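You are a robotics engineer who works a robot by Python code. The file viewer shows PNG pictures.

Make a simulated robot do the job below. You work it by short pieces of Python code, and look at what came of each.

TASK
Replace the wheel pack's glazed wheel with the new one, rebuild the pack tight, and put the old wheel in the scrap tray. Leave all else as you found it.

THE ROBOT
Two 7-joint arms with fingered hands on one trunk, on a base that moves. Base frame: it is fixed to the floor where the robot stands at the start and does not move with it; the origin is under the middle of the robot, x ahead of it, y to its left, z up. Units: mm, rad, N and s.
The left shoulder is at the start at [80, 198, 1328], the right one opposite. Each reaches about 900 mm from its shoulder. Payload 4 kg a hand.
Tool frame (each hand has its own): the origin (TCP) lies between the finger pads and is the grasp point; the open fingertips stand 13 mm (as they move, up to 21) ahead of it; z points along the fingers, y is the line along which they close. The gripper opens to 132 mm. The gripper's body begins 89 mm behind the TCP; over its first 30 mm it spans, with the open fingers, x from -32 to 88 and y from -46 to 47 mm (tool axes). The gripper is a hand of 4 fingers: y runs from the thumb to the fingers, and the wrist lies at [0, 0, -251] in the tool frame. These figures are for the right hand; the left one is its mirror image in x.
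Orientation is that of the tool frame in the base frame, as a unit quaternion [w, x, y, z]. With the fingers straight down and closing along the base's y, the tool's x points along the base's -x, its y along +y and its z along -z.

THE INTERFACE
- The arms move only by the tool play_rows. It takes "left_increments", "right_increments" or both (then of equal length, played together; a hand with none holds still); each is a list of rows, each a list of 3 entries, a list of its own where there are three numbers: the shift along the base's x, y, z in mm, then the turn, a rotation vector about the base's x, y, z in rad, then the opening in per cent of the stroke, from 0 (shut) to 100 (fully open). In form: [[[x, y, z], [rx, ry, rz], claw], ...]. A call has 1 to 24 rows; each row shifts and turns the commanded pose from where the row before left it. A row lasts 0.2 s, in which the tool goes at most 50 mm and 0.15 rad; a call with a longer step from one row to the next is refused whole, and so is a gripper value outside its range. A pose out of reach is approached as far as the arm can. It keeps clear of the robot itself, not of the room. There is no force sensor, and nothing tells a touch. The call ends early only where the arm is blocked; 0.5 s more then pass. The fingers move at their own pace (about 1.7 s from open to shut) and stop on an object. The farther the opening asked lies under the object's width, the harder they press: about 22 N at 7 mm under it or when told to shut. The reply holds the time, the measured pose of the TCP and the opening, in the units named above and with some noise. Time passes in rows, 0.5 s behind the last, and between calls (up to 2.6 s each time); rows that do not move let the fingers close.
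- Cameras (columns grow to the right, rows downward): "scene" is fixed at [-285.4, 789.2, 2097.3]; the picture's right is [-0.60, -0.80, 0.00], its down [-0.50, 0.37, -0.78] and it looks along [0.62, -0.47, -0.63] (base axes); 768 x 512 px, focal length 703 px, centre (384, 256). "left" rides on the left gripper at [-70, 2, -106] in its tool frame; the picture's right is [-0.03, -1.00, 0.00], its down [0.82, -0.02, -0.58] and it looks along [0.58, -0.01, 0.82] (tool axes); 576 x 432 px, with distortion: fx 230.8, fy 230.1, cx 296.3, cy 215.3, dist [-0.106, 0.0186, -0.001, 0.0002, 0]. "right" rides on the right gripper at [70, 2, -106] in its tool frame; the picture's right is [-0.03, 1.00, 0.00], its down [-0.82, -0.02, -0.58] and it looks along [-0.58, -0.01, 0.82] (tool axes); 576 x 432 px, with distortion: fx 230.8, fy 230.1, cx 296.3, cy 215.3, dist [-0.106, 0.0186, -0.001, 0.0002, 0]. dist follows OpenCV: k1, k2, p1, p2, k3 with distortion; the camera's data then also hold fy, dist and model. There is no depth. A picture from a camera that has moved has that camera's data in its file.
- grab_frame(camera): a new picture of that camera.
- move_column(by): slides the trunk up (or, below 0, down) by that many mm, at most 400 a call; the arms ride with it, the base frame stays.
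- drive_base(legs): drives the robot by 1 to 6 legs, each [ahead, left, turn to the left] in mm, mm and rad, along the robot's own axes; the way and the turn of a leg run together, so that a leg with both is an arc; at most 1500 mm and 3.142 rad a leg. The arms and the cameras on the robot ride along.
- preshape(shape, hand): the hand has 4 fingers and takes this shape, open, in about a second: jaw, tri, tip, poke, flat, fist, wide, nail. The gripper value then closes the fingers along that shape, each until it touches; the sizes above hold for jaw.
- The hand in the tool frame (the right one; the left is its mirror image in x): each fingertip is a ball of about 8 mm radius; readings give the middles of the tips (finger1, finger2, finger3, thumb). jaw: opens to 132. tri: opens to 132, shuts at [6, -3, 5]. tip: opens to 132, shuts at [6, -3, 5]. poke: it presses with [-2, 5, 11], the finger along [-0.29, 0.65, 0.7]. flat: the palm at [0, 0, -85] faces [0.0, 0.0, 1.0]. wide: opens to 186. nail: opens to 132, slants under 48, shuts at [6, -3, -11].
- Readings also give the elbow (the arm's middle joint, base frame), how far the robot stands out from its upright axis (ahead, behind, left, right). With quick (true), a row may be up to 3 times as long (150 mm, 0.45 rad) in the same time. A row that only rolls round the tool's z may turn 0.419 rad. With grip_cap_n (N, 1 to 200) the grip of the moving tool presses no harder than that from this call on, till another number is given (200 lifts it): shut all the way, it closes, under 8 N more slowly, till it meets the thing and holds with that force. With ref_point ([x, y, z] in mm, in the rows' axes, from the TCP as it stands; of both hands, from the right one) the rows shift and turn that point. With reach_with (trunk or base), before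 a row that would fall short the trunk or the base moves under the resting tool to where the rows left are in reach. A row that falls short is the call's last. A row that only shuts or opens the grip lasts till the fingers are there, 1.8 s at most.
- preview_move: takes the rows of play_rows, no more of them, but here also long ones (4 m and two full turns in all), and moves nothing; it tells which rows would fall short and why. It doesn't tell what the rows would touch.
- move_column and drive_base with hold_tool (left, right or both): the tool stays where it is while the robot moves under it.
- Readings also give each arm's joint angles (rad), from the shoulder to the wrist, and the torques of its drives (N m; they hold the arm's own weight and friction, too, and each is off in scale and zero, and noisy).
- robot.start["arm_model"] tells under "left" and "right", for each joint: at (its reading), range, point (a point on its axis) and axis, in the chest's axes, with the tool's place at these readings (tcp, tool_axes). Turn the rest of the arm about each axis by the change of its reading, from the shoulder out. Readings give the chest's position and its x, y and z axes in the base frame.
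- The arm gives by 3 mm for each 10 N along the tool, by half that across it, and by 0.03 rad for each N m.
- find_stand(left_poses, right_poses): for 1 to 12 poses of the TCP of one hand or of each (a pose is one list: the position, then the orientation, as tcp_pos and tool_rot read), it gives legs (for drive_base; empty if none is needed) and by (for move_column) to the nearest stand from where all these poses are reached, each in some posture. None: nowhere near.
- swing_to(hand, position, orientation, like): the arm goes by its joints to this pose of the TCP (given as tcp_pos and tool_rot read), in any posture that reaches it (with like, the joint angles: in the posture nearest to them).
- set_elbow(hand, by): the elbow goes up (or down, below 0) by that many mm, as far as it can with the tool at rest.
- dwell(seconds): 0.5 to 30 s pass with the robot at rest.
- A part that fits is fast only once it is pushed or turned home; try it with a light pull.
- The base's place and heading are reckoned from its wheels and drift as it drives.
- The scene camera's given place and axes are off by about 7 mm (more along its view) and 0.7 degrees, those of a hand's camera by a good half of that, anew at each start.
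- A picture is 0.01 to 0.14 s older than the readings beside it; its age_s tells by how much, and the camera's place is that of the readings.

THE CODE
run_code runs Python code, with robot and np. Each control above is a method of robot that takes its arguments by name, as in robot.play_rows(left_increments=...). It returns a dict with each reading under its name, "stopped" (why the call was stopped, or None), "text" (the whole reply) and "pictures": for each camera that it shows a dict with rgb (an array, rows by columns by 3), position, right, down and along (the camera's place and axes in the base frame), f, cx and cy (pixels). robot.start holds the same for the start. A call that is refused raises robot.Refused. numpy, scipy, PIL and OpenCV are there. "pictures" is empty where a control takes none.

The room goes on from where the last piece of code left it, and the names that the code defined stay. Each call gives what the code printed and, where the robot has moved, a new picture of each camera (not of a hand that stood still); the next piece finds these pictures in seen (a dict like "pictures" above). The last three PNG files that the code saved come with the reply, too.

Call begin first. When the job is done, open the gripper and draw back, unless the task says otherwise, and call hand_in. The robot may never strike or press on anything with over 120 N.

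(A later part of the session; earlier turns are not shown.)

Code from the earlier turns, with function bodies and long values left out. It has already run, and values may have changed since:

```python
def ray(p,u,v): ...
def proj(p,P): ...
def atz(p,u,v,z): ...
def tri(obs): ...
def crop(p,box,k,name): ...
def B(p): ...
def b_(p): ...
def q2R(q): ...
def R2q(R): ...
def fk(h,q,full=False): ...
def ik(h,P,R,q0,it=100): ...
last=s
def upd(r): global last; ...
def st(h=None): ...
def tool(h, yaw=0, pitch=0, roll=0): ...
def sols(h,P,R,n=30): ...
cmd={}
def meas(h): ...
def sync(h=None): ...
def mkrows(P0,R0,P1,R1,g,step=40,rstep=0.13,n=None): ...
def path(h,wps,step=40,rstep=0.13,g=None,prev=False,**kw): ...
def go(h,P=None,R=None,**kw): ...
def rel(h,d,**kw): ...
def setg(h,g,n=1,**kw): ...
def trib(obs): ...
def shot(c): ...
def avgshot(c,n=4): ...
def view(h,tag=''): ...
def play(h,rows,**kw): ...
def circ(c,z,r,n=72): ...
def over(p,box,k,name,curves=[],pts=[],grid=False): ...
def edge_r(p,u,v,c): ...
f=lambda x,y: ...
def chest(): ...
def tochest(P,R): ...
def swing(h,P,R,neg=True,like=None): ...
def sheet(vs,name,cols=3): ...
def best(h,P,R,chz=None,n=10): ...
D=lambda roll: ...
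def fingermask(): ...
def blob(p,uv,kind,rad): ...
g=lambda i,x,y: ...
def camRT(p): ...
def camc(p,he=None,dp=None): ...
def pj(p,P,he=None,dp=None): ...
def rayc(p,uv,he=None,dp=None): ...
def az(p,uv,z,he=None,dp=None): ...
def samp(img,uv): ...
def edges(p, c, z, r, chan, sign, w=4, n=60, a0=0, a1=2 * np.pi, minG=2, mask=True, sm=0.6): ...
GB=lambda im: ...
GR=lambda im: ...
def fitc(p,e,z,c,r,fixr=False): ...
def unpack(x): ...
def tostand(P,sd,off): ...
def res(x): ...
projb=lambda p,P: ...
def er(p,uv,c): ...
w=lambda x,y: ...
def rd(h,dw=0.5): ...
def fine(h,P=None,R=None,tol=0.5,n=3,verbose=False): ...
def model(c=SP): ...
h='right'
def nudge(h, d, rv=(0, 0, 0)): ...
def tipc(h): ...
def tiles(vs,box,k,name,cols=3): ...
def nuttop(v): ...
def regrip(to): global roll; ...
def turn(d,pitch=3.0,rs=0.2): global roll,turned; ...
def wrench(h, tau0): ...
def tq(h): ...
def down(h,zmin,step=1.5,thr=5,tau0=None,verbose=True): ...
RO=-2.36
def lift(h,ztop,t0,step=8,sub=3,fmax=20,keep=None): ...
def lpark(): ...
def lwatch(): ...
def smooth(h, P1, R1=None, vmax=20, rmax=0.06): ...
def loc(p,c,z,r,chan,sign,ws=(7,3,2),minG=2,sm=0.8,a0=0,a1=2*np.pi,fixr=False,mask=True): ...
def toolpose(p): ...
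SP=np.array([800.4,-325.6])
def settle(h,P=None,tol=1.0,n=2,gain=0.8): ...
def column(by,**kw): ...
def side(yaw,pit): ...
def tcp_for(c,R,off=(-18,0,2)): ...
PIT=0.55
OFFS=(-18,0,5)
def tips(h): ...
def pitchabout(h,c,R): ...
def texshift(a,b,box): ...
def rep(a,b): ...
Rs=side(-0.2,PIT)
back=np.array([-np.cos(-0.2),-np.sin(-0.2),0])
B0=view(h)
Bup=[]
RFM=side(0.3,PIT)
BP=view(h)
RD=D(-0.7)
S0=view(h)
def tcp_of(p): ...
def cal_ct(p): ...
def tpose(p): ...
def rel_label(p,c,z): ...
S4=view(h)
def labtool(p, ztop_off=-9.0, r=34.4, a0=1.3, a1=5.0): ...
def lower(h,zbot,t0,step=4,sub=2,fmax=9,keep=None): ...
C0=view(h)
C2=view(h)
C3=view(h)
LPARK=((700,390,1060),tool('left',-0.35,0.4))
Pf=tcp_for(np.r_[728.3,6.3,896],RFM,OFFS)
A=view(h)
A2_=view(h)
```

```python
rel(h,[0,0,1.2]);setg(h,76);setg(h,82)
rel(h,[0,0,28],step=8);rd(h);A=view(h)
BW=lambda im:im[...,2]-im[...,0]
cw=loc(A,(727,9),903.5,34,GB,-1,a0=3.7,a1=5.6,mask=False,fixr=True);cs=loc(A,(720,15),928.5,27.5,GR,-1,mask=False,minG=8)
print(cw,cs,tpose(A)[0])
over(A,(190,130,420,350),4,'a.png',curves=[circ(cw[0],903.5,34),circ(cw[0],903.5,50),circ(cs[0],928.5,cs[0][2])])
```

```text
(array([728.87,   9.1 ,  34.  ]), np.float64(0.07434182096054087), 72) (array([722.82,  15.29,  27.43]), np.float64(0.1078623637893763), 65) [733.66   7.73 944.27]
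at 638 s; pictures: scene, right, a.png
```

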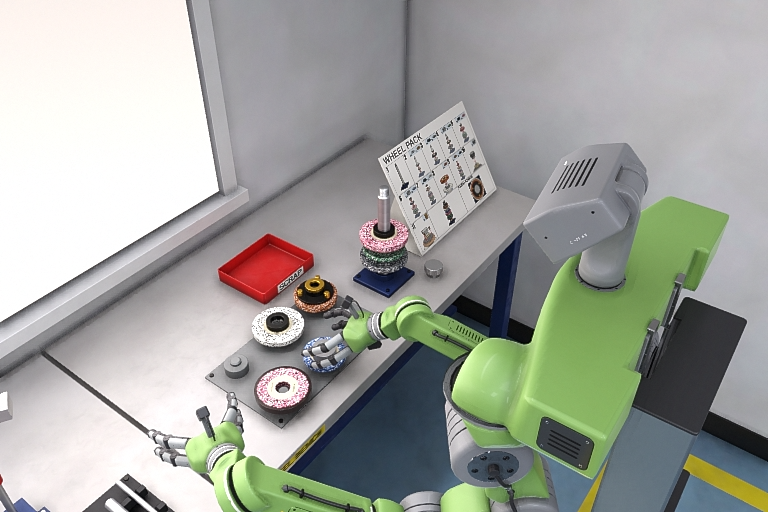

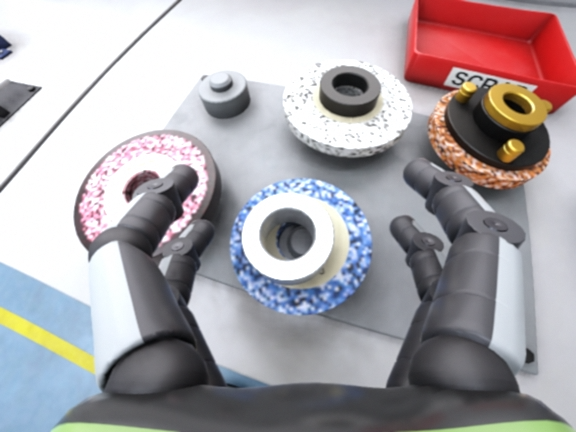

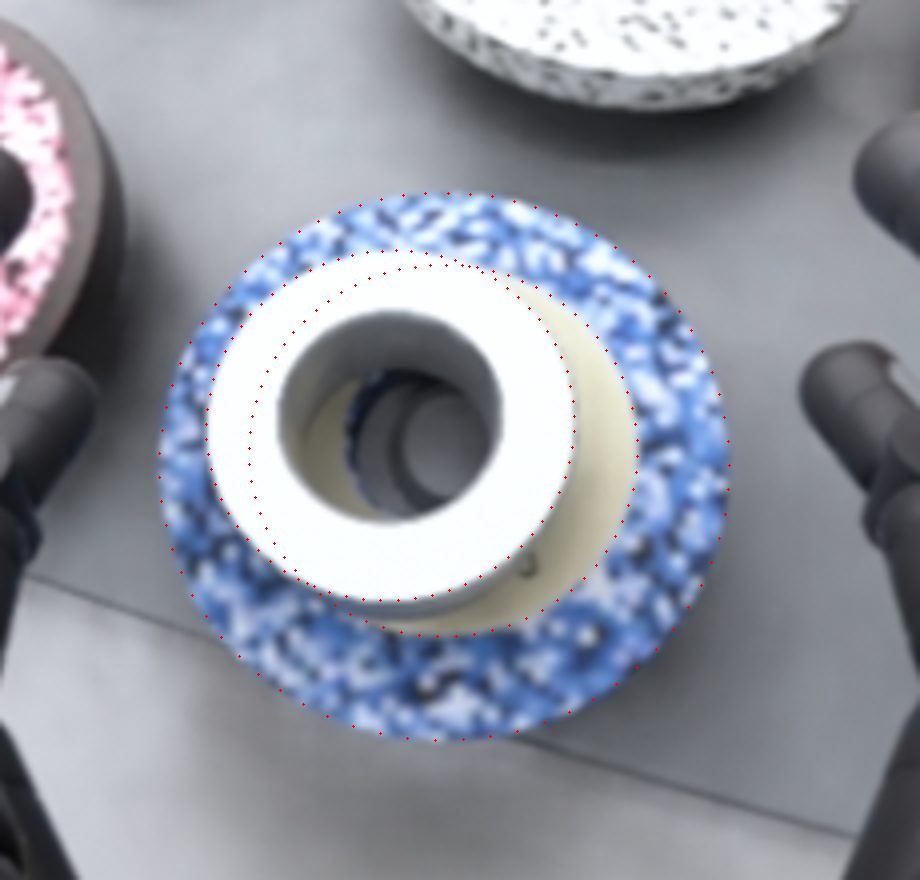

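```python
def gentle(h,g,cap=4):
    t=last['time_s']
    setg(h,g,grip_cap_n=cap);setg(h,g,n=3);w1=last[h+'_grip_width']
    for i in range(4):
        setg(h,g,n=3);w2=last[h+'_grip_width']
        if abs(w2-w1)<0.4: break
        w1=w2
    a=view(h)
    setg(h,g,n=2,grip_cap_n=10);setg(h,g,n=3,grip_cap_n=200)
    print('grip',w1,last[h+'_grip_width'],'time',round(last['time_s']-t,1));return a
wp=[((730,10,985),None),((725,12,990),tool(h,0.4,1.0,0)),((722.8,15.3,980),RD)]
path(h,wp,step=25);setg(h,50)
go(h,(722.8,15.3,950),step=12);settle(h)
A=view(h)
cs=loc(A,(722.8,15.3),928.5,27.5,GR,-1,mask=False,minG=8,a0=2.4,a1=5.3,fixr=True);cw=loc(A,(728.9,9.1),903.5,34,GB,-1,a0=-0.9,a1=1.3,mask=False,fixr=True)
print(cs,cw,tpose(A)[0])
over(A,(200,90,400,270),4,'a.png',curves=[circ(cw[0],903.5,34),circ(cw[0],903.5,50),circ(cs[0],928.5,cs[0][2])])
```

```text
settled [720.58  16.08 950.7 ] [ 2.77 -3.51  0.38]
(array([724.89,  15.59,  27.5 ]), np.float64(0.15474583975355571), 27) (array([729.04,   9.34,  34.  ]), np.float64(0.09548357949614328), 72) [721.56  15.96 950.58]
at 646 s; pictures: scene, right, a.png
```

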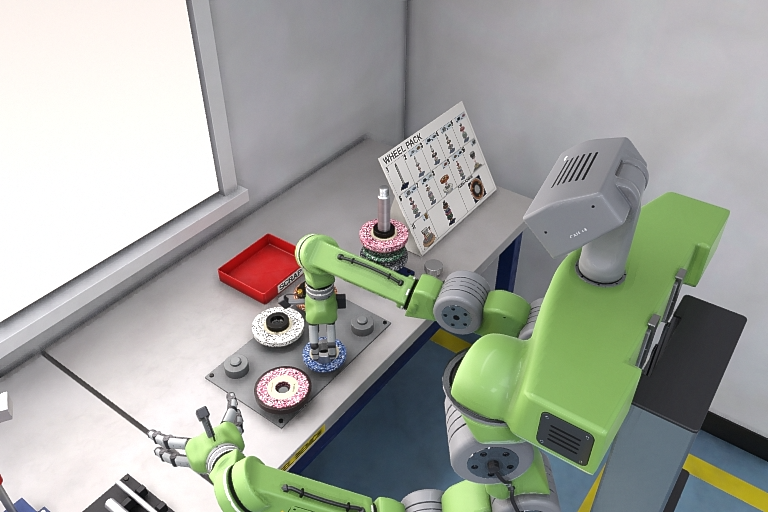

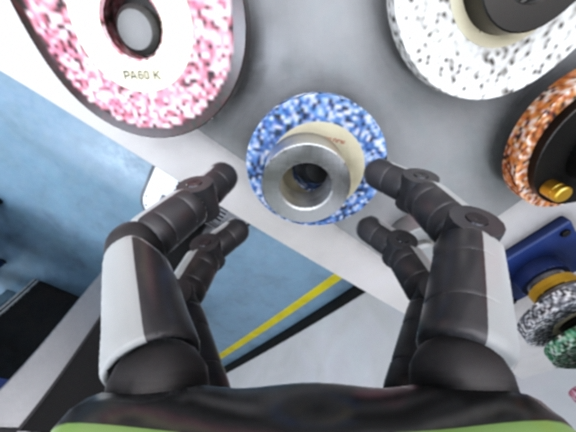

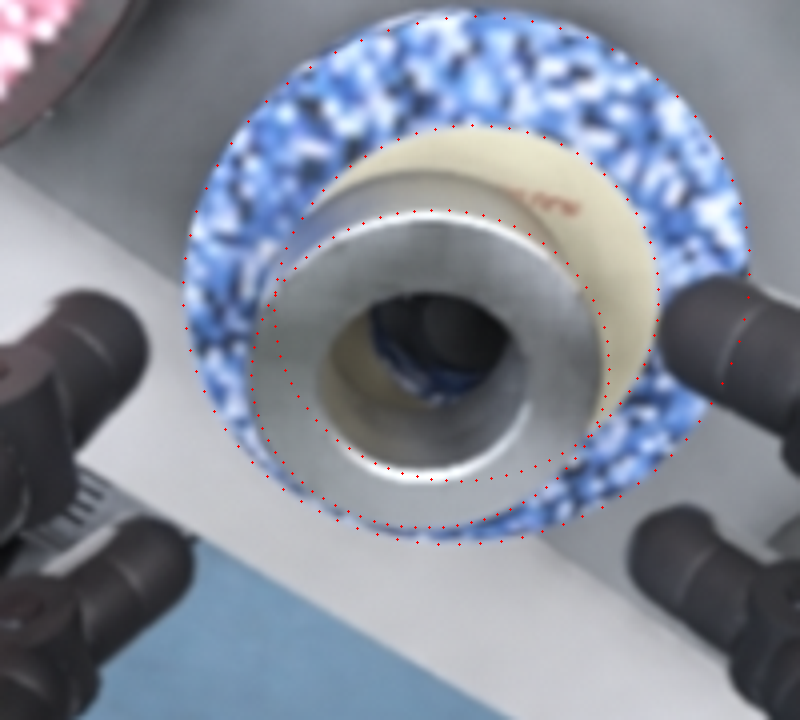

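```python
go(h,(724,15.5,925),step=6);settle(h)
gentle(h,22);print(tipc(h));E0=view(h);zE=meas(h)[0][2]
def conc(p,zl=903.5,zs=903.5,c=(729,9.3),cs=None):
    cs=tpose(p)[0][:2] if cs is None else cs
    a=loc(p,c,zl,34,GB,-1,a0=0.7-0.7,a1=0.7+0.7,mask=False,fixr=True,ws=(4,2.5,2))
    b=loc(p,cs,zs+25,16.5,GR,0,mask=False,fixr=True,ws=(4,2.5,2),minG=3,sm=0.6)
    return a[0][:2],b[0][:2],a[1],b[1],b[2]
print(conc(E0))
rel(h,[0,0,4],step=3);rel(h,[5.2,-6.2,0],step=3);rd(h);E1=view(h)
dz=tpose(E1)[0][2]-tpose(E0)[0][2];r1=conc(E1,zs=903.5+dz);print(dz,r1)
over(E1,(220,110,390,260),5,'a.png',curves=[circ(r1[0],903.5,34),circ(r1[1],928.5+dz,16.5),circ(r1[1],928.5+dz,27.5),circ(r1[1],903.5+dz,27.5)])
```

```text
settled [724.25  16.12 925.5 ] [-3.17  5.47  2.14]
grip 42.4 40.2 time 4.1
centre in tool [-0.99  0.15] R 32.5 -> bench [724.03  15.44 924.11]
(array([728.72,   9.49]), array([725.24,  16.56]), np.float64(0.10611531435963073), np.float64(0.32425043621362626), 40)
4.412376846494794 (array([728.13,   7.86]), array([729.59,   9.58]), np.float64(0.05738757799084837), np.float64(0.27961609430150247), 41)
at 657 s; pictures: scene, right, a.png
```

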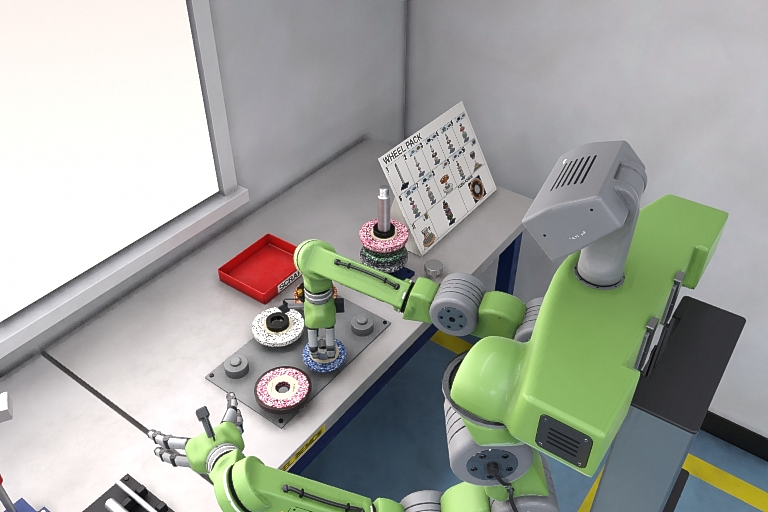

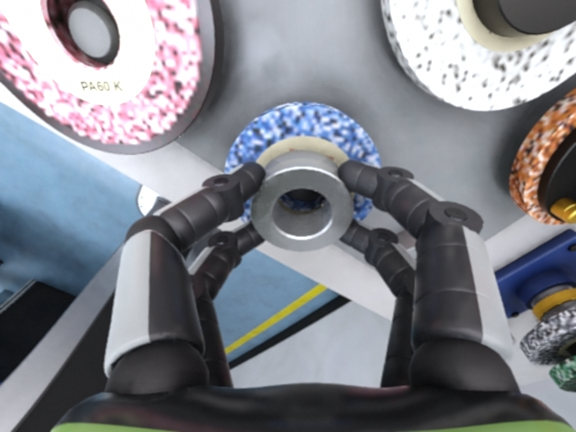

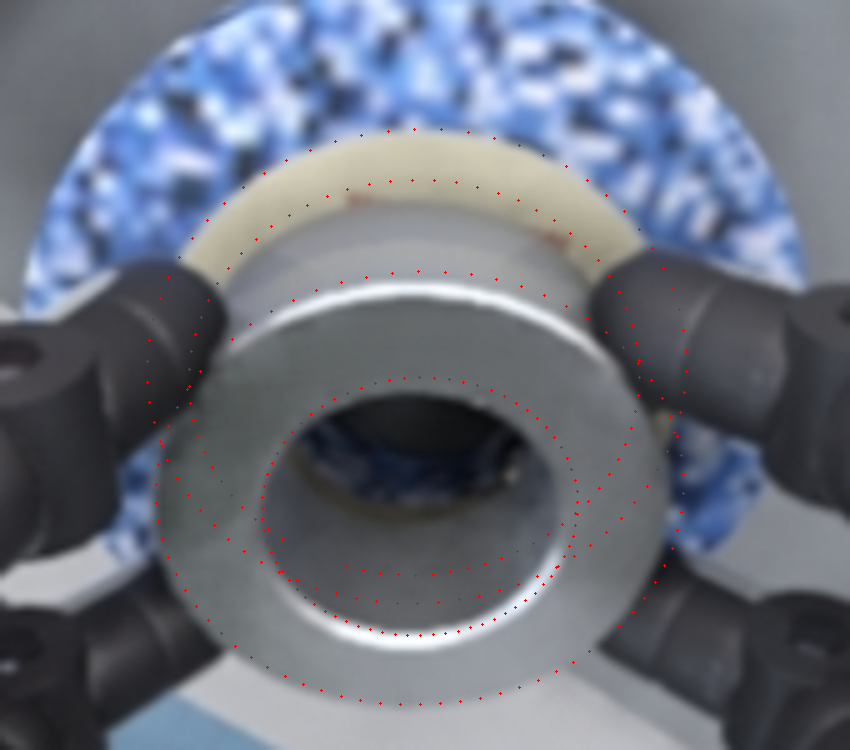

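```python
print(down(h,zE-6,step=1.2,thr=2.5))
rd(h);E2=view(h)
def foot(p,c,z):
    a=loc(p,c,z,34,GB,-1,a0=0.7-0.65,a1=0.7+0.65,mask=False,fixr=True,ws=(4,2.5,2))
    b=loc(p,a[0][:2],z,27.5,GB if z<905 else GR,1,a0=0.7-0.7,a1=0.7+0.7,mask=False,fixr=True,ws=(4,2.5,2))
    return a[0][:2],b[0][:2]-a[0][:2],a[1],b[1]
print(foot(S0,(732.9,144.5),906.3),foot(S4,(730,-135.4),906.3));r2=foot(E2,(728.5,9),903.5);print(r2)
over(E2,(220,110,390,260),5,'a.png',curves=[circ(r2[0],903.5,34),circ(r2[0],903.5,27.5),circ(r2[0],928.5,27.5)])
```

```text
cmd z 926.6 [730.66  10.73 925.6 ] F [-0.88 -0.14  0.12]
cmd z 925.4 [729.58   9.59 924.6 ] F [-1.54  0.18  0.51]
cmd z 924.2 [729.41  10.06 925.1 ] F [-0.9  -0.14  1.37]
cmd z 923.0 [728.96  10.3  925.  ] F [ 1.44 -0.46  2.76]
True
(array([732.96, 144.52]), array([-1.06, -0.27]), np.float64(0.05055067387505119), np.float64(0.05426361504660271)) (array([ 730.05, -135.46]), array([-1.15,  0.68]), np.float64(0.047331500274925276), np.float64(0.05453951869424323))
(array([728.51,   9.23]), array([-1.7 ,  0.46]), np.float64(0.08145541679798995), np.float64(0.11146566125123414))
at 660 s; pictures: scene, right, a.png
```

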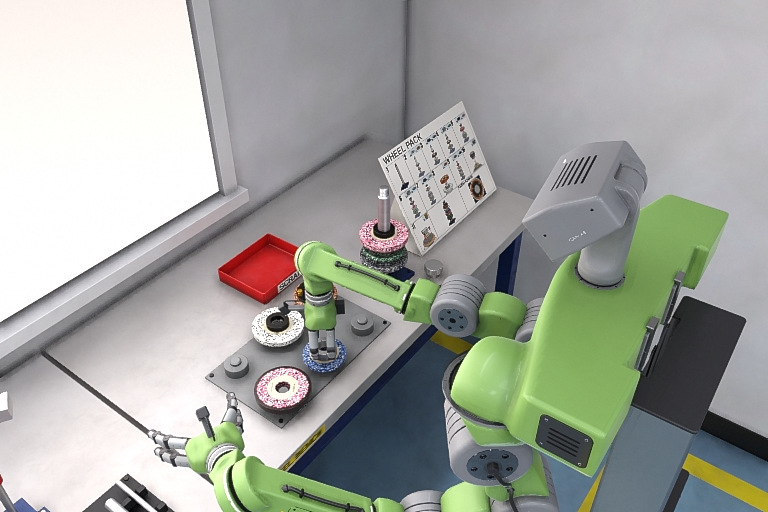

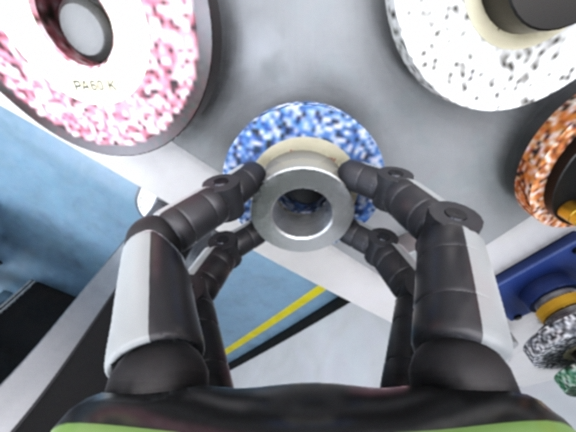

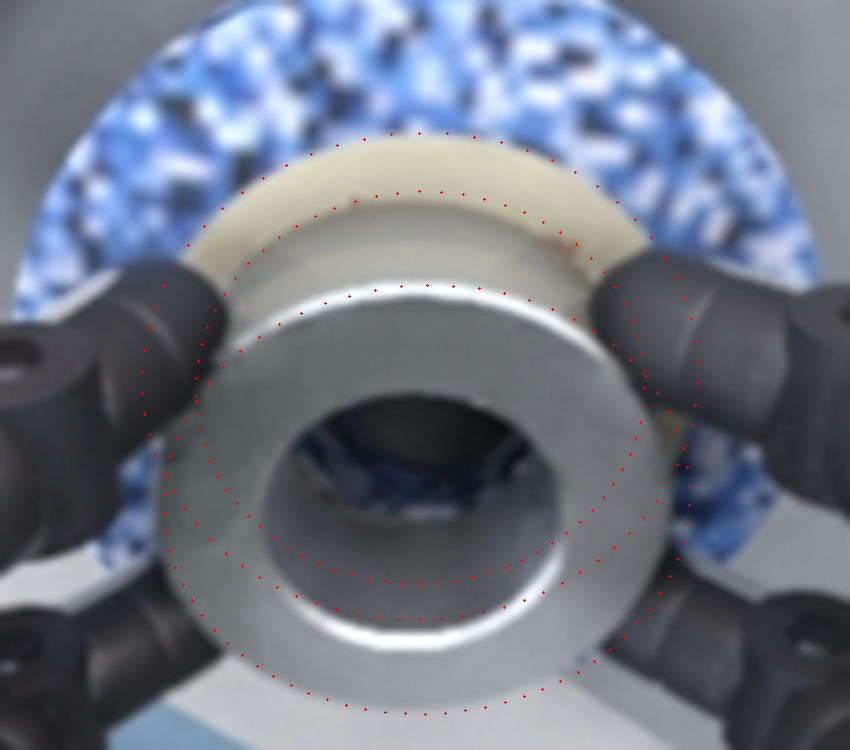

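```python
rel(h,[0,0,1]);setg(h,38);setg(h,46)
rel(h,[0,0,25],step=8);rel(h,[0,0,35],step=20)
cBl=np.r_[728.8,9.2,897];Pbl=tcp_for(cBl,RFM,OFFS)
wp=[((735,10,990),tool(h,0.35,1.0,0)),(Pbl+[0,0,60],RFM),(Pbl+[0,0,25],None,12)]
path(h,wp,step=25,g=84);settle(h)
A=view(h)
cw=loc(A,cBl,903.5,34,GB,-1,a0=2.2,a1=4.7,mask=False,fixr=True);cs=loc(A,cBl,928.5,27.5,GR,-1,mask=False,minG=8)
print(cw,cs,tpose(A)[0],cw[0][:2]-tpose(A)[0][:2])
t0=tq(h)
go(h,Pbl,step=5);print(wrench(h,t0));settle(h)
C4=view(h);print(labtool(C4,-11,34,2.1,4.2),labtool(BP,-10,34,2.1,4.2))
tiles([BP,C4],(180,130,430,330),3.3,'a.png')
```

```text
settled [732.16  10.17 939.7 ] [-0.37  0.87 -3.46]
(array([727.64,   9.29,  34.  ]), np.float64(0.12580726329982284), 72) (array([725.19,   9.51,  27.02]), np.float64(0.09839054735790498), 68) [732.95  10.26 937.93] [-5.31 -0.97]
[-1.41 -0.07  0.16]
settled [733.78  11.04 914.7 ] [-0.37  0.87 -3.46]
(array([-5.86, -0.25]), np.float64(33.34660462965808), np.float64(0.057608183745461616)) (array([-6.25,  0.49]), np.float64(33.59352161237115), np.float64(0.09909752407462946))
at 672 s; pictures: scene, right, a.png
```

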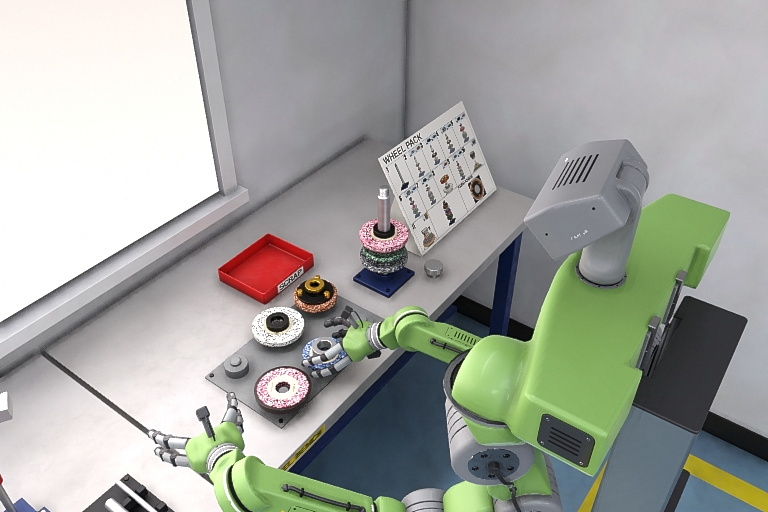

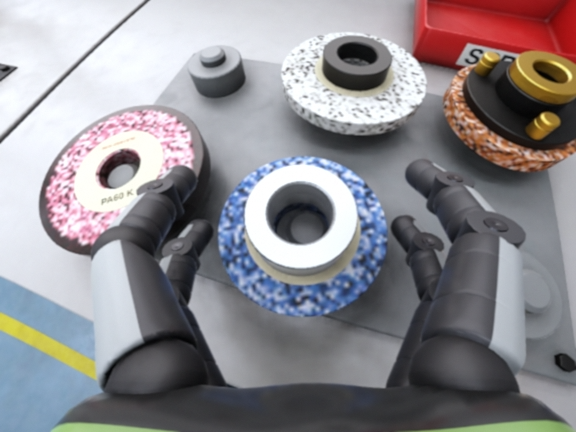

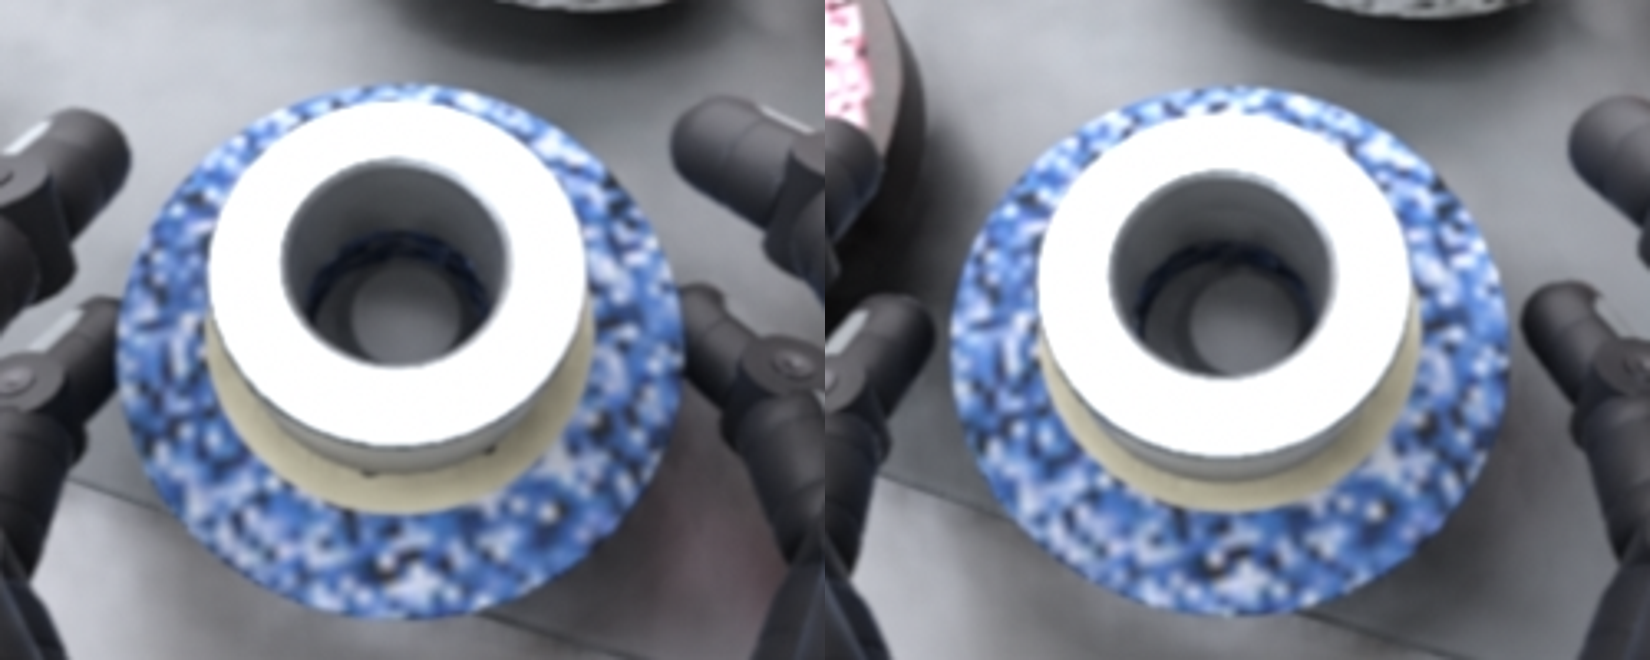

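```python
nudge(h,[-0.7,-0.5,0]);rd(h)
Ca=gentle(h,64);C5=view(h);print(*tips(h),sep='\n')
t0=tq(h)
lift(h,Pbl[2]+14,t0,step=7);rd(h,3);C6=view(h)
tiles([Ca,C5,C6],(200,130,410,330),2.7,'a.png')
```

```text
grip 89.1 88.7 time 8.6
[[ 18.4  50.3   5.8]
 [-17.6  54.1   4.6]
 [-17.5 -54.9   4.8]
 [ 17.9 -50.1   5.8]]
[[761.64 -34.12 927.77]
 [743.76 -43.53 897.71]
 [712.03  60.75 897.86]
 [731.96  61.79 927.5 ]]
922.0 [732.48   8.82 920.9 ] F [-2.74 -0.29 -2.69] tilt [ 2.71 -1.07  7.98]
929.0 [733.62  10.15 928.6 ] F [-0.58  0.62 -3.91] tilt [ 2.71 -1.07  7.98]
at 687 s; pictures: scene, right, a.png
```

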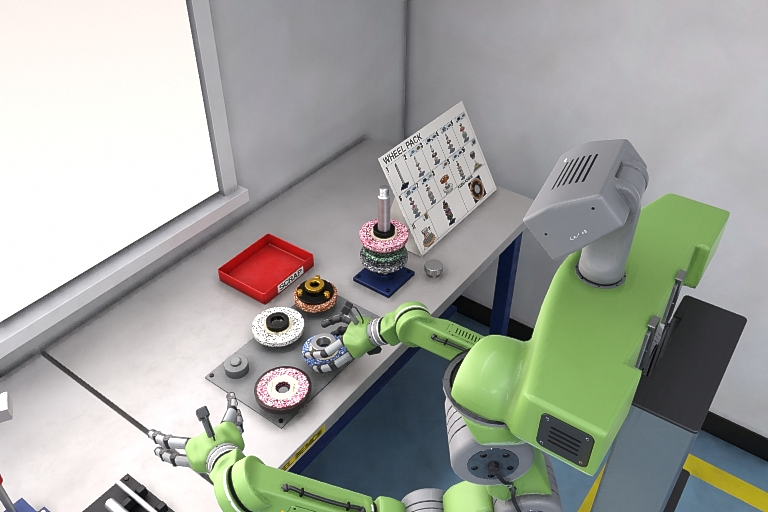

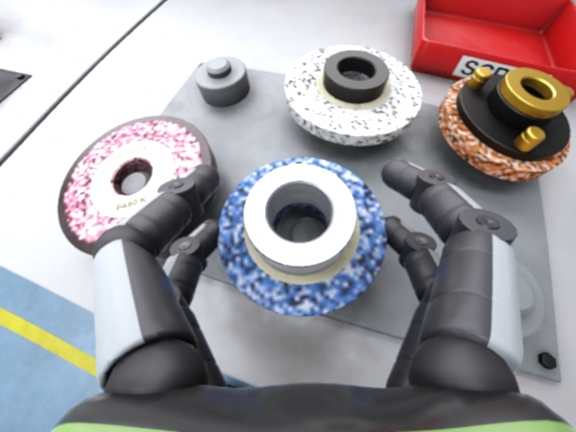

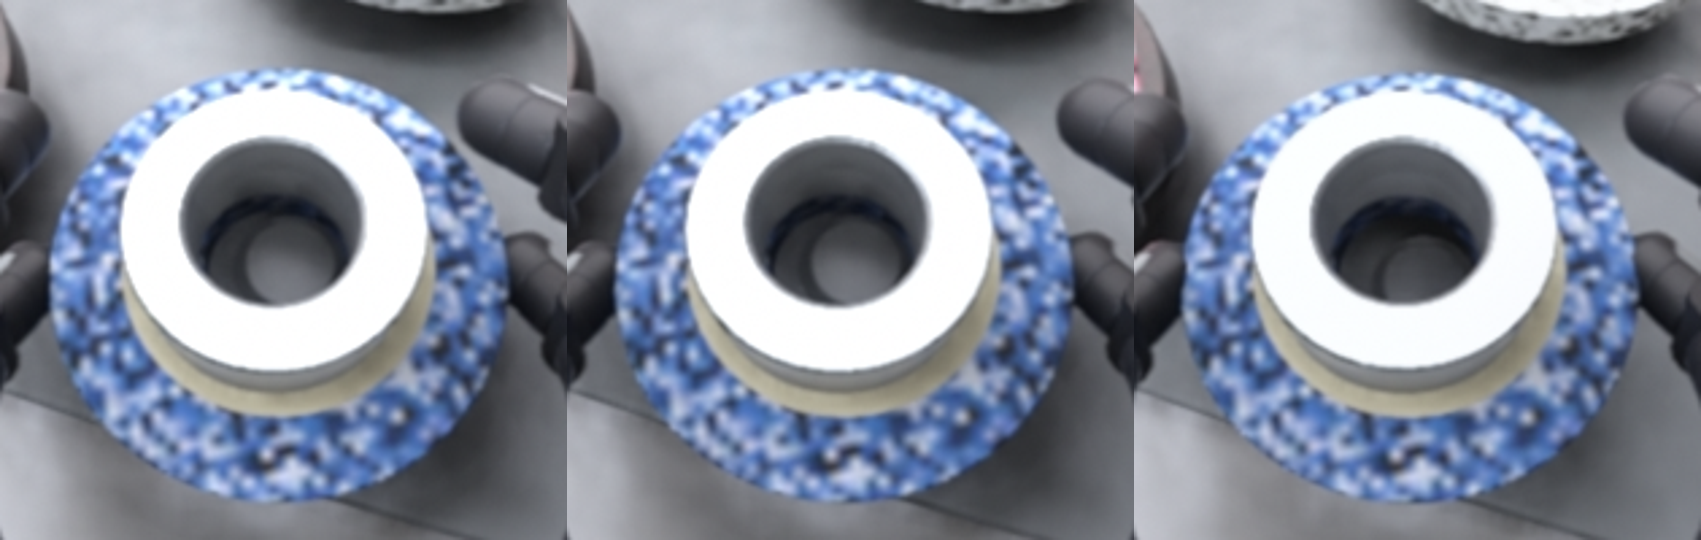

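```python
smooth(h,Pbl+[10,0,120]);smooth(h,(775,-150,1200),side(0,PIT));smooth(h,(806.8,-326.5,1198),Rs);settle(h)
C7=view(h)
go(h,(806.8,-326.5,1184),step=5);t0=tq(h)
ok=lower(h,1160,t0,step=6,fmax=4);rd(h);C8=view(h)
print([tpose(p)[0] for p in [Bup[-1],C7,Bup[-4],C8]])
tiles([Bup[-1],Bup[-4],C7,C8],(230,140,380,290),4.5,'a.png',cols=2)
```

```text
settled [ 809.16 -329.42 1197.9 ] [0.91 0.16 2.74]
1178.0 [ 808.28 -327.48 1177.4 ] F [-0.3   0.07  0.47]
1172.0 [ 807.92 -327.99 1171.  ] F [-0.05  0.03 -0.23]
1166.0 [ 807.47 -326.71 1165.3 ] F [-0.68 -0.05  0.64]
1160.0 [ 807.83 -326.92 1160.4 ] F [-0.73  0.19  0.58]
[array([ 805.32, -329.71, 1195.61]), array([ 807.48, -329.48, 1198.48]), array([ 803.75, -329.76, 1159.81]), array([ 807.18, -328.77, 1159.19])]
at 705 s; pictures: scene, right, a.png
```

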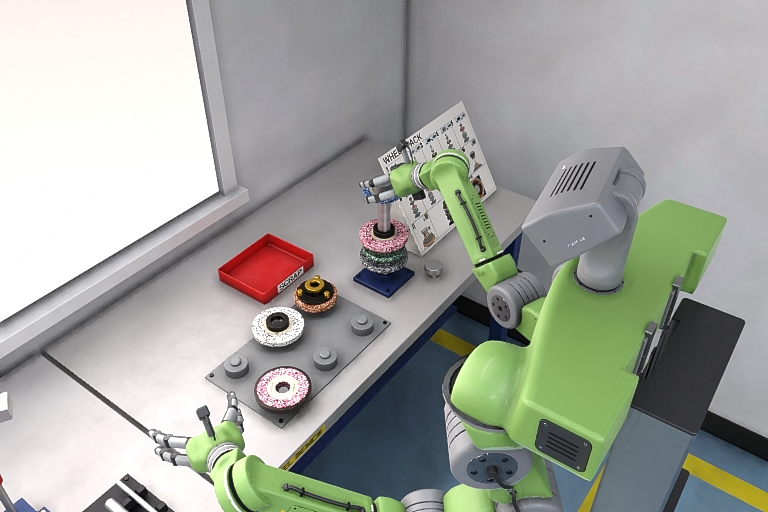

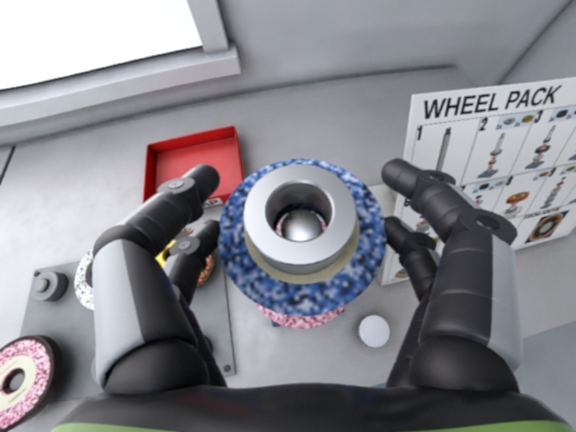

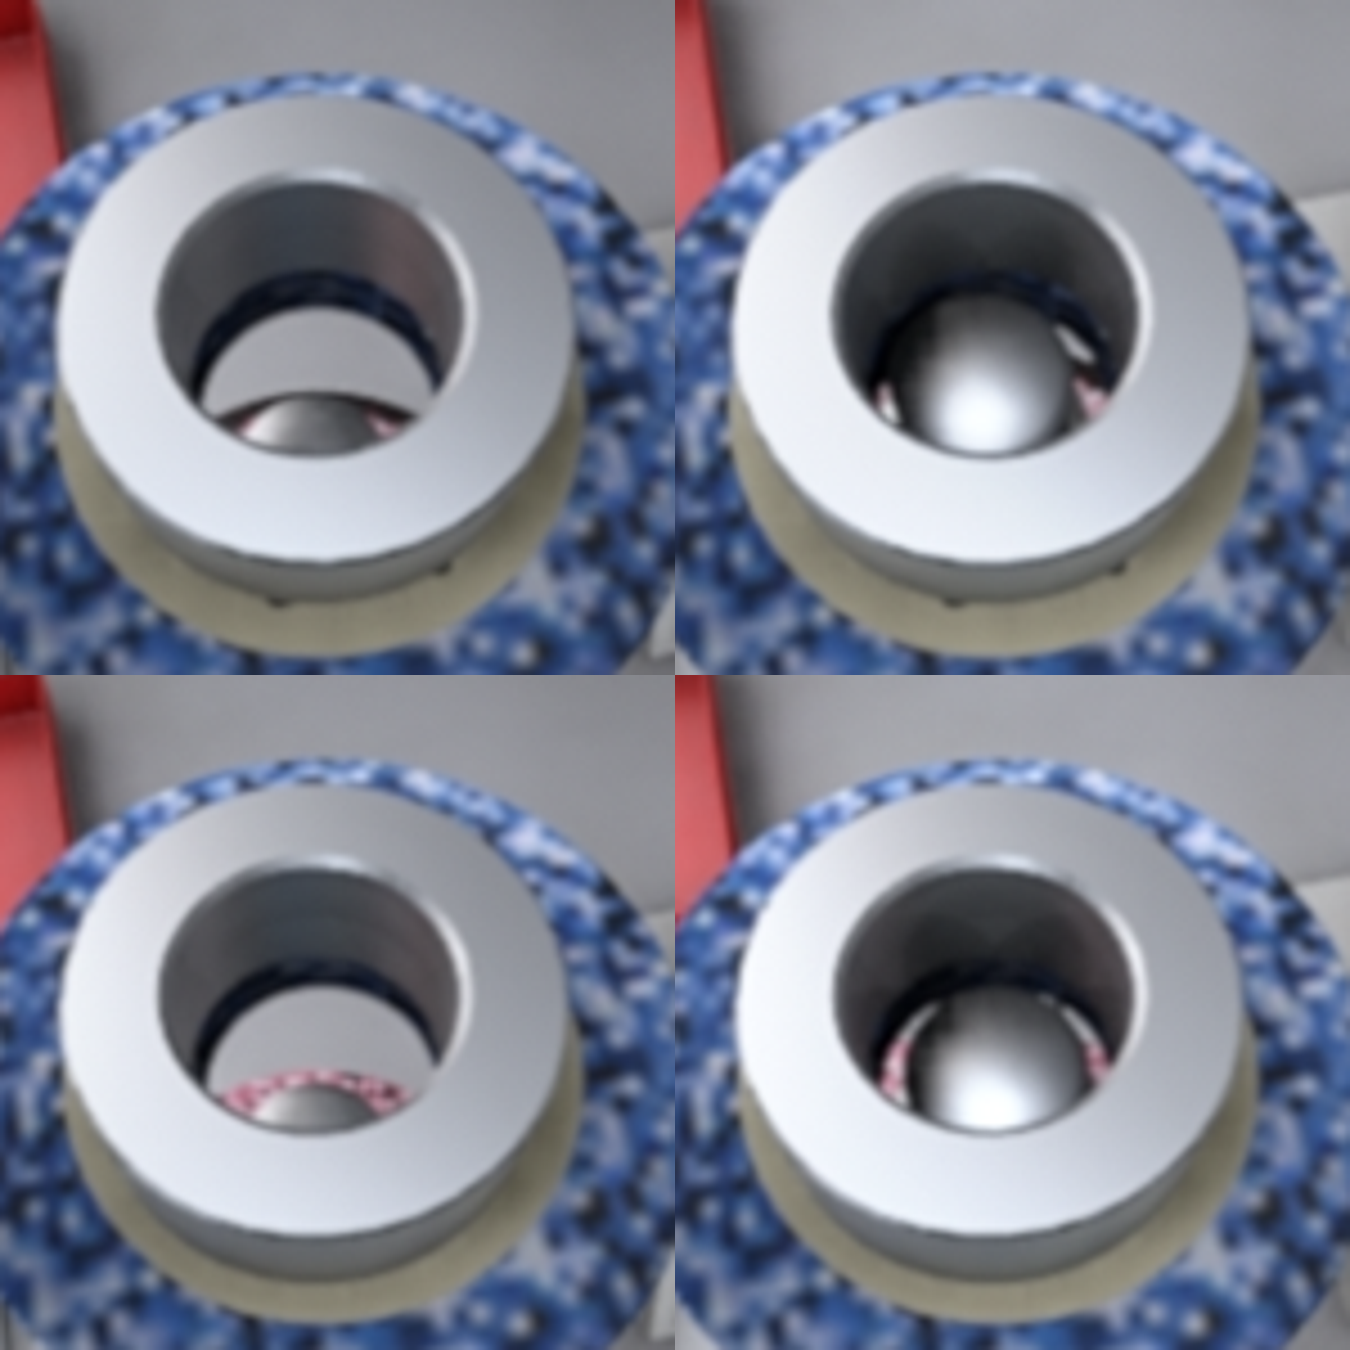

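```python
Cd=[]
ok=lower(h,1108,t0,step=3.5,fmax=6,keep=Cd);print(ok)
tiles(Cd[-12:],(220,130,390,300),2.4,'a.png',cols=4)
```

```text
1156.5 [ 808.54 -327.66 1155.4 ] F [ 0.85 -0.35 -0.26]
1153.0 [ 808.45 -326.59 1153.6 ] F [-0.21  0.31 -0.25]
1149.5 [ 807.33 -326.14 1150.8 ] F [ 0.31 -0.73  2.06]
1146.0 [ 806.27 -326.87 1145.8 ] F [-2.76  1.04  0.93]
1142.5 [ 806.91 -324.76 1143.3 ] F [-2.05  1.8   1.04]
1139.0 [ 806.41 -327.12 1141.  ] F [-3.37  1.59  2.43]
1135.5 [ 805.68 -326.06 1138.2 ] F [-4.45  0.88  2.7 ]
1132.0 [ 805.63 -326.57 1133.8 ] F [-5.11  2.11  1.9 ]
1128.5 [ 806.56 -325.6  1130.4 ] F [-4.03  0.66  1.36]
1125.0 [ 806.09 -326.08 1126.1 ] F [-4.05  0.25  1.29]
1121.5 [ 807.02 -325.11 1122.2 ] F [-1.94  0.34  1.07]
1118.0 [ 806.72 -327.11 1119.9 ] F [-2.95  0.44  1.63]
1114.5 [ 807.35 -326.78 1117.3 ] F [-5.11 -0.    2.04]
1111.0 [ 806.04 -326.28 1111.1 ] F [-1.65 -0.15  0.25]
1108.0 [ 805.35 -325.44 1110.6 ] F [-1.07  0.78  0.72]
True
at 715 s; pictures: scene, right, a.png
```

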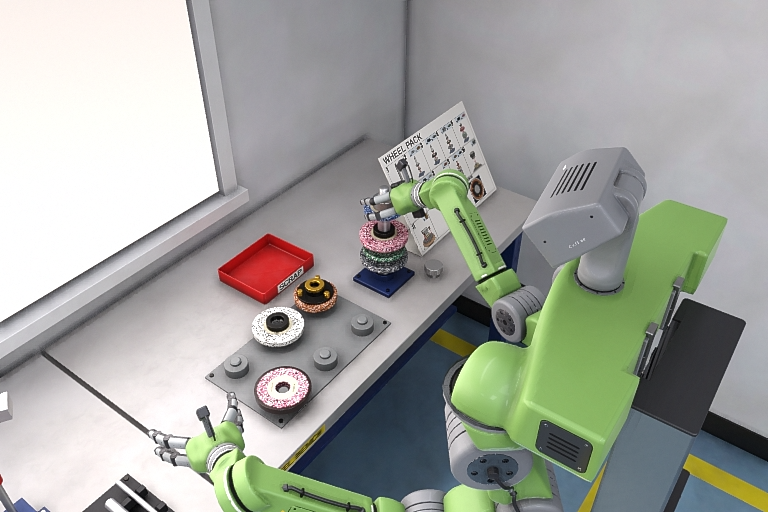

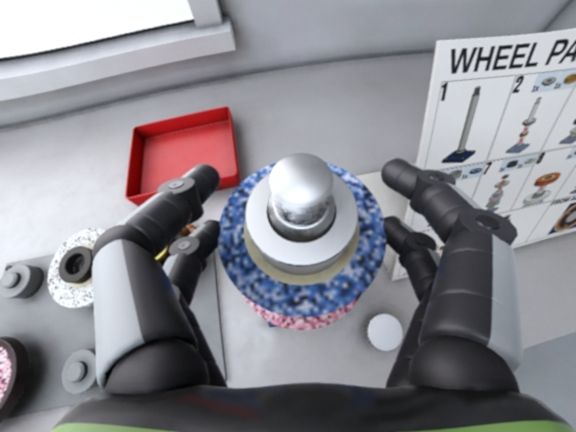

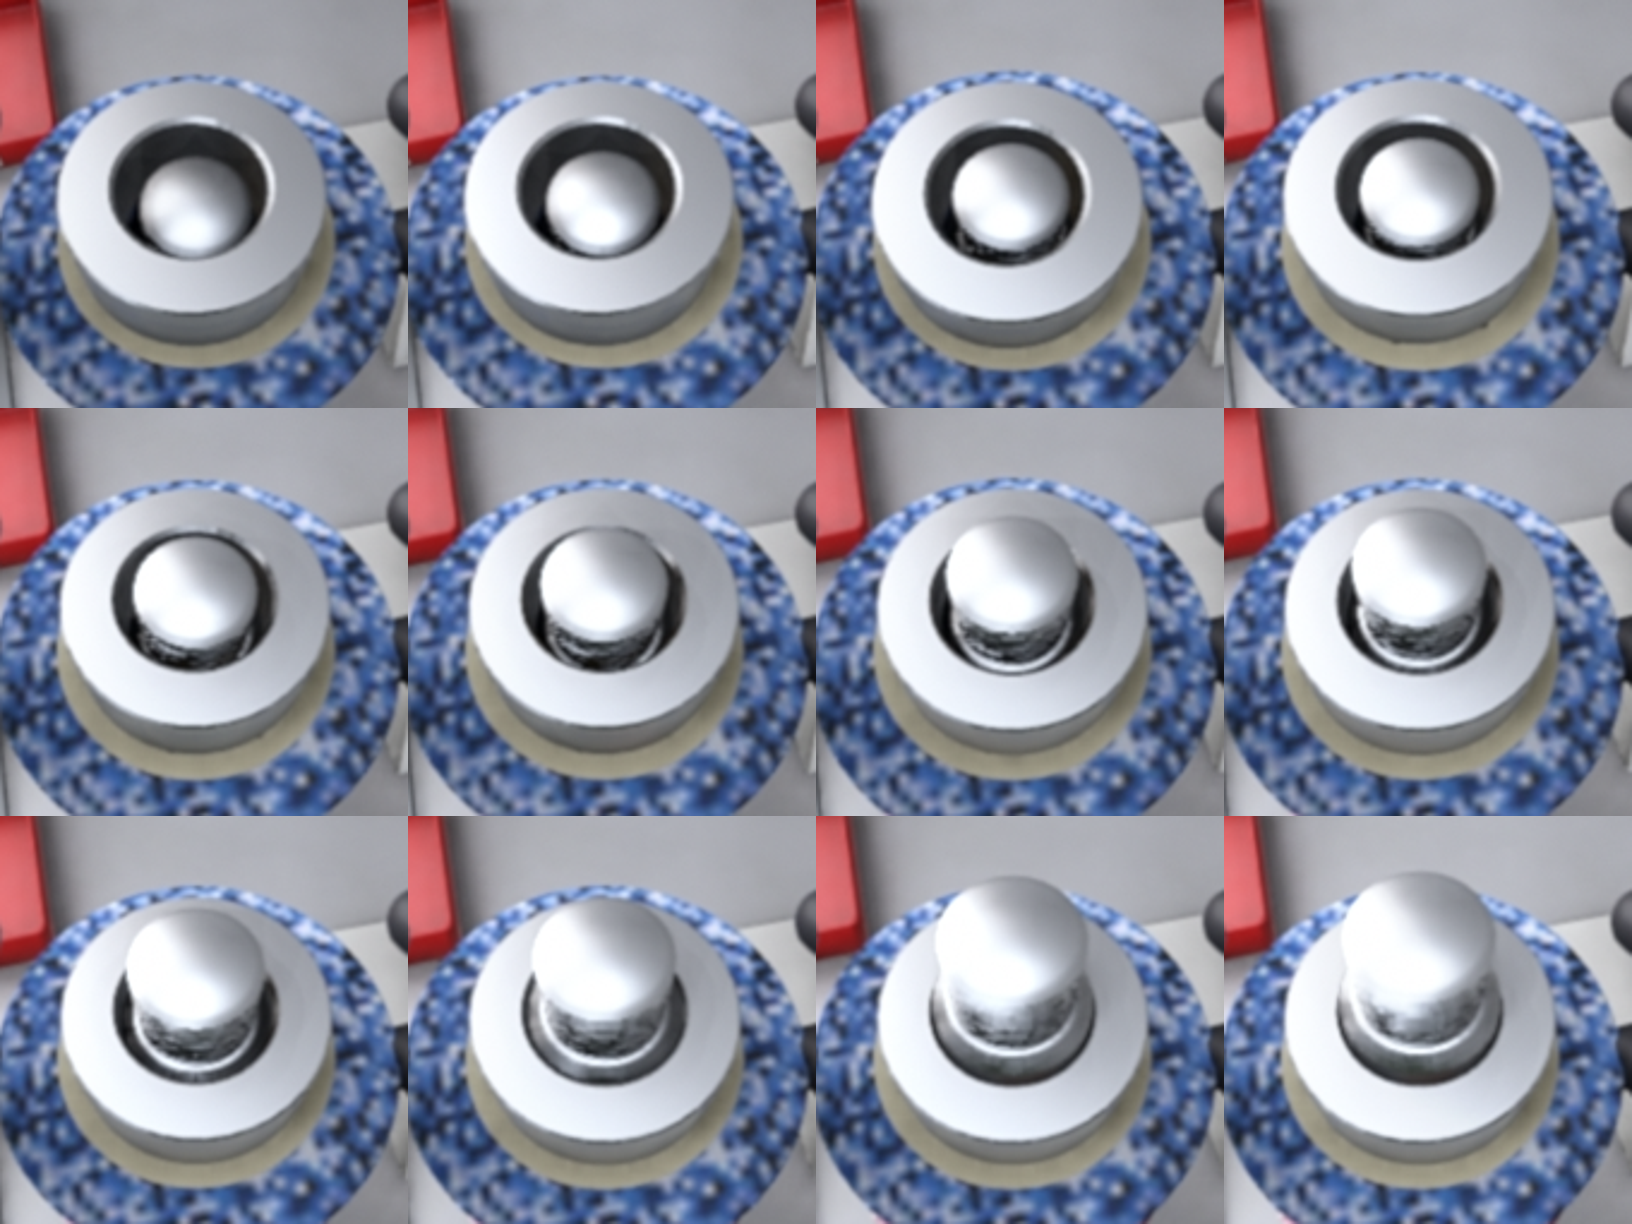

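```python
nudge(h,[-0.7,0.2,0])
ok=lower(h,1059,t0,step=10,sub=3,fmax=6);print(ok)
assert ok
print(down(h,1042,step=1.5,thr=6))
C9=view(h);zc=meas(h)[0][2]
tiles([B0,C9],(170,100,440,370),2.8,'a.png')
```

```text
1098.0 [ 806.68 -326.57 1100.3 ] F [-0.45  0.56  0.26]
1088.0 [ 806.32 -326.36 1091.2 ] F [ 0.26  0.46 -0.  ]
1078.0 [ 806.12 -325.99 1077.6 ] F [ 1.42 -0.36 -0.3 ]
1068.0 [ 806.73 -327.43 1069.8 ] F [-1.5   1.93  0.86]
1059.0 [ 806.43 -325.66 1060.4 ] F [-1.11 -0.94  0.47]
True
cmd z 1056.0 [ 808.01 -326.66 1057.4 ] F [-0.56  0.4   0.34]
cmd z 1054.5 [ 805.65 -326.16 1056.  ] F [-1.57  0.62  0.84]
cmd z 1053.0 [ 806.49 -326.52 1055.3 ] F [-1.34  1.67  0.72]
cmd z 1051.5 [ 806.49 -326.52 1054.8 ] F [-3.06  2.01  2.75]
cmd z 1050.0 [ 806.28 -325.83 1054.3 ] F [-0.43  0.95  4.51]
cmd z 1048.5 [ 806.4  -325.76 1054.1 ] F [-4.19  0.56  6.71]
True
at 724 s; pictures: scene, right, a.png
```

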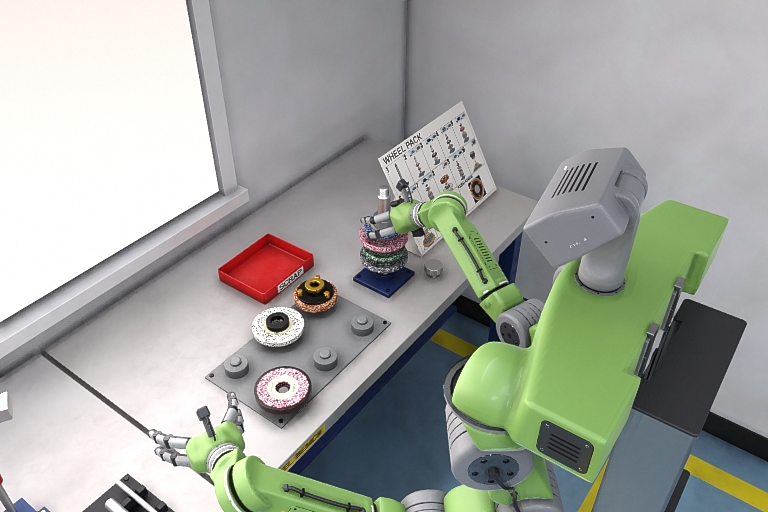

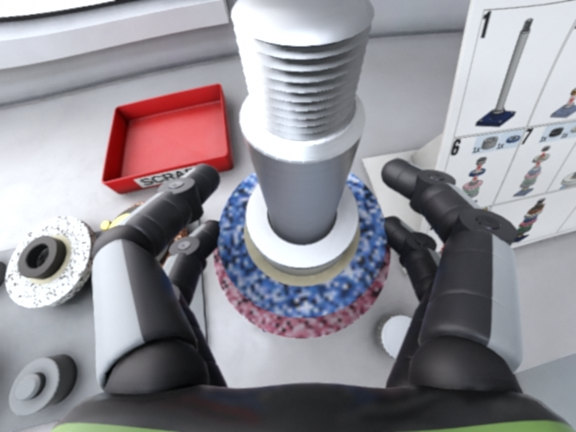

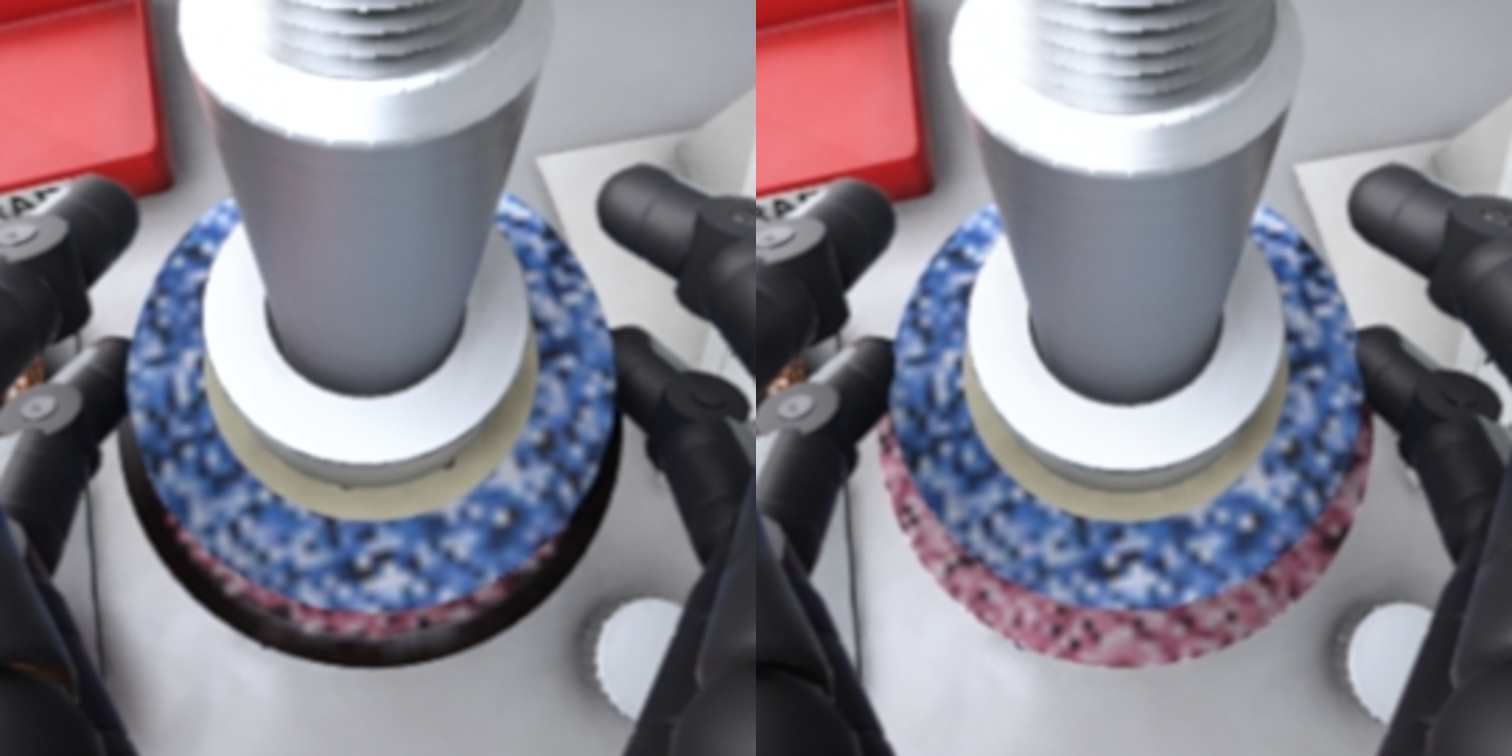

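```python
rel(h,[0,0,3]);setg(h,80);setg(h,100)
P=cmd[h][0]
go(h,P+[0,0,12],step=6);go(h,P+back*50+[0,0,12],step=15);rd(h);C10=view(h)
over(C10,(170,30,430,330),3,'b.png',curves=[circ(SP,1065.5,27.5),circ(SP,1040,50),circ(SP,1012,62.5)])
wp=[(P+back*105+[0,0,25],None),((745,-150,1075),side(0,PIT)),((780,-40,1060),tool(h,0.1,1.1,-0.8)),((790,5,1020),D(RO))]
r=path(h,wp,prev=True)
path(h,wp,step=25)
upd(robot.drive_base(legs=[[85,0,0]]));sync();st()
```

```text
every row is in reach
right fingertips at the last pose, as now bent (base frame): [[773.0, 308.0, 1017.0], [805.0, 291.0, 1017.0], [736.0, 160.0, 1017.0], [704.0, 177.0, 1017.0]]
left pos(bench) [ 783.91  393.31 1060.3 ] x [-0.37  0.13 -0.92] z [ 0.87 -0.32 -0.39] w 132.0 q [ 0.63 -0.48  1.25  1.28  1.39 -1.55  1.15] elbow [ 335.17  295.35 1052.2 ]
right pos(bench) [ 875.05    7.97 1020.2 ] x [-0.71  0.7   0.  ] z [-0.  0. -1.] w 132.0 q [-0.22  0.89  0.67  0.29  0.88 -2.36  0.33] elbow [ 577.9   -64.85 1225.3 ]
t 738.3 base [179.6, 117.6, 0.307] chest [ 208.33   62.09 1295.6 ] [-706.0, 134.0]
at 738 s; pictures: scene, right, left, b.png
```

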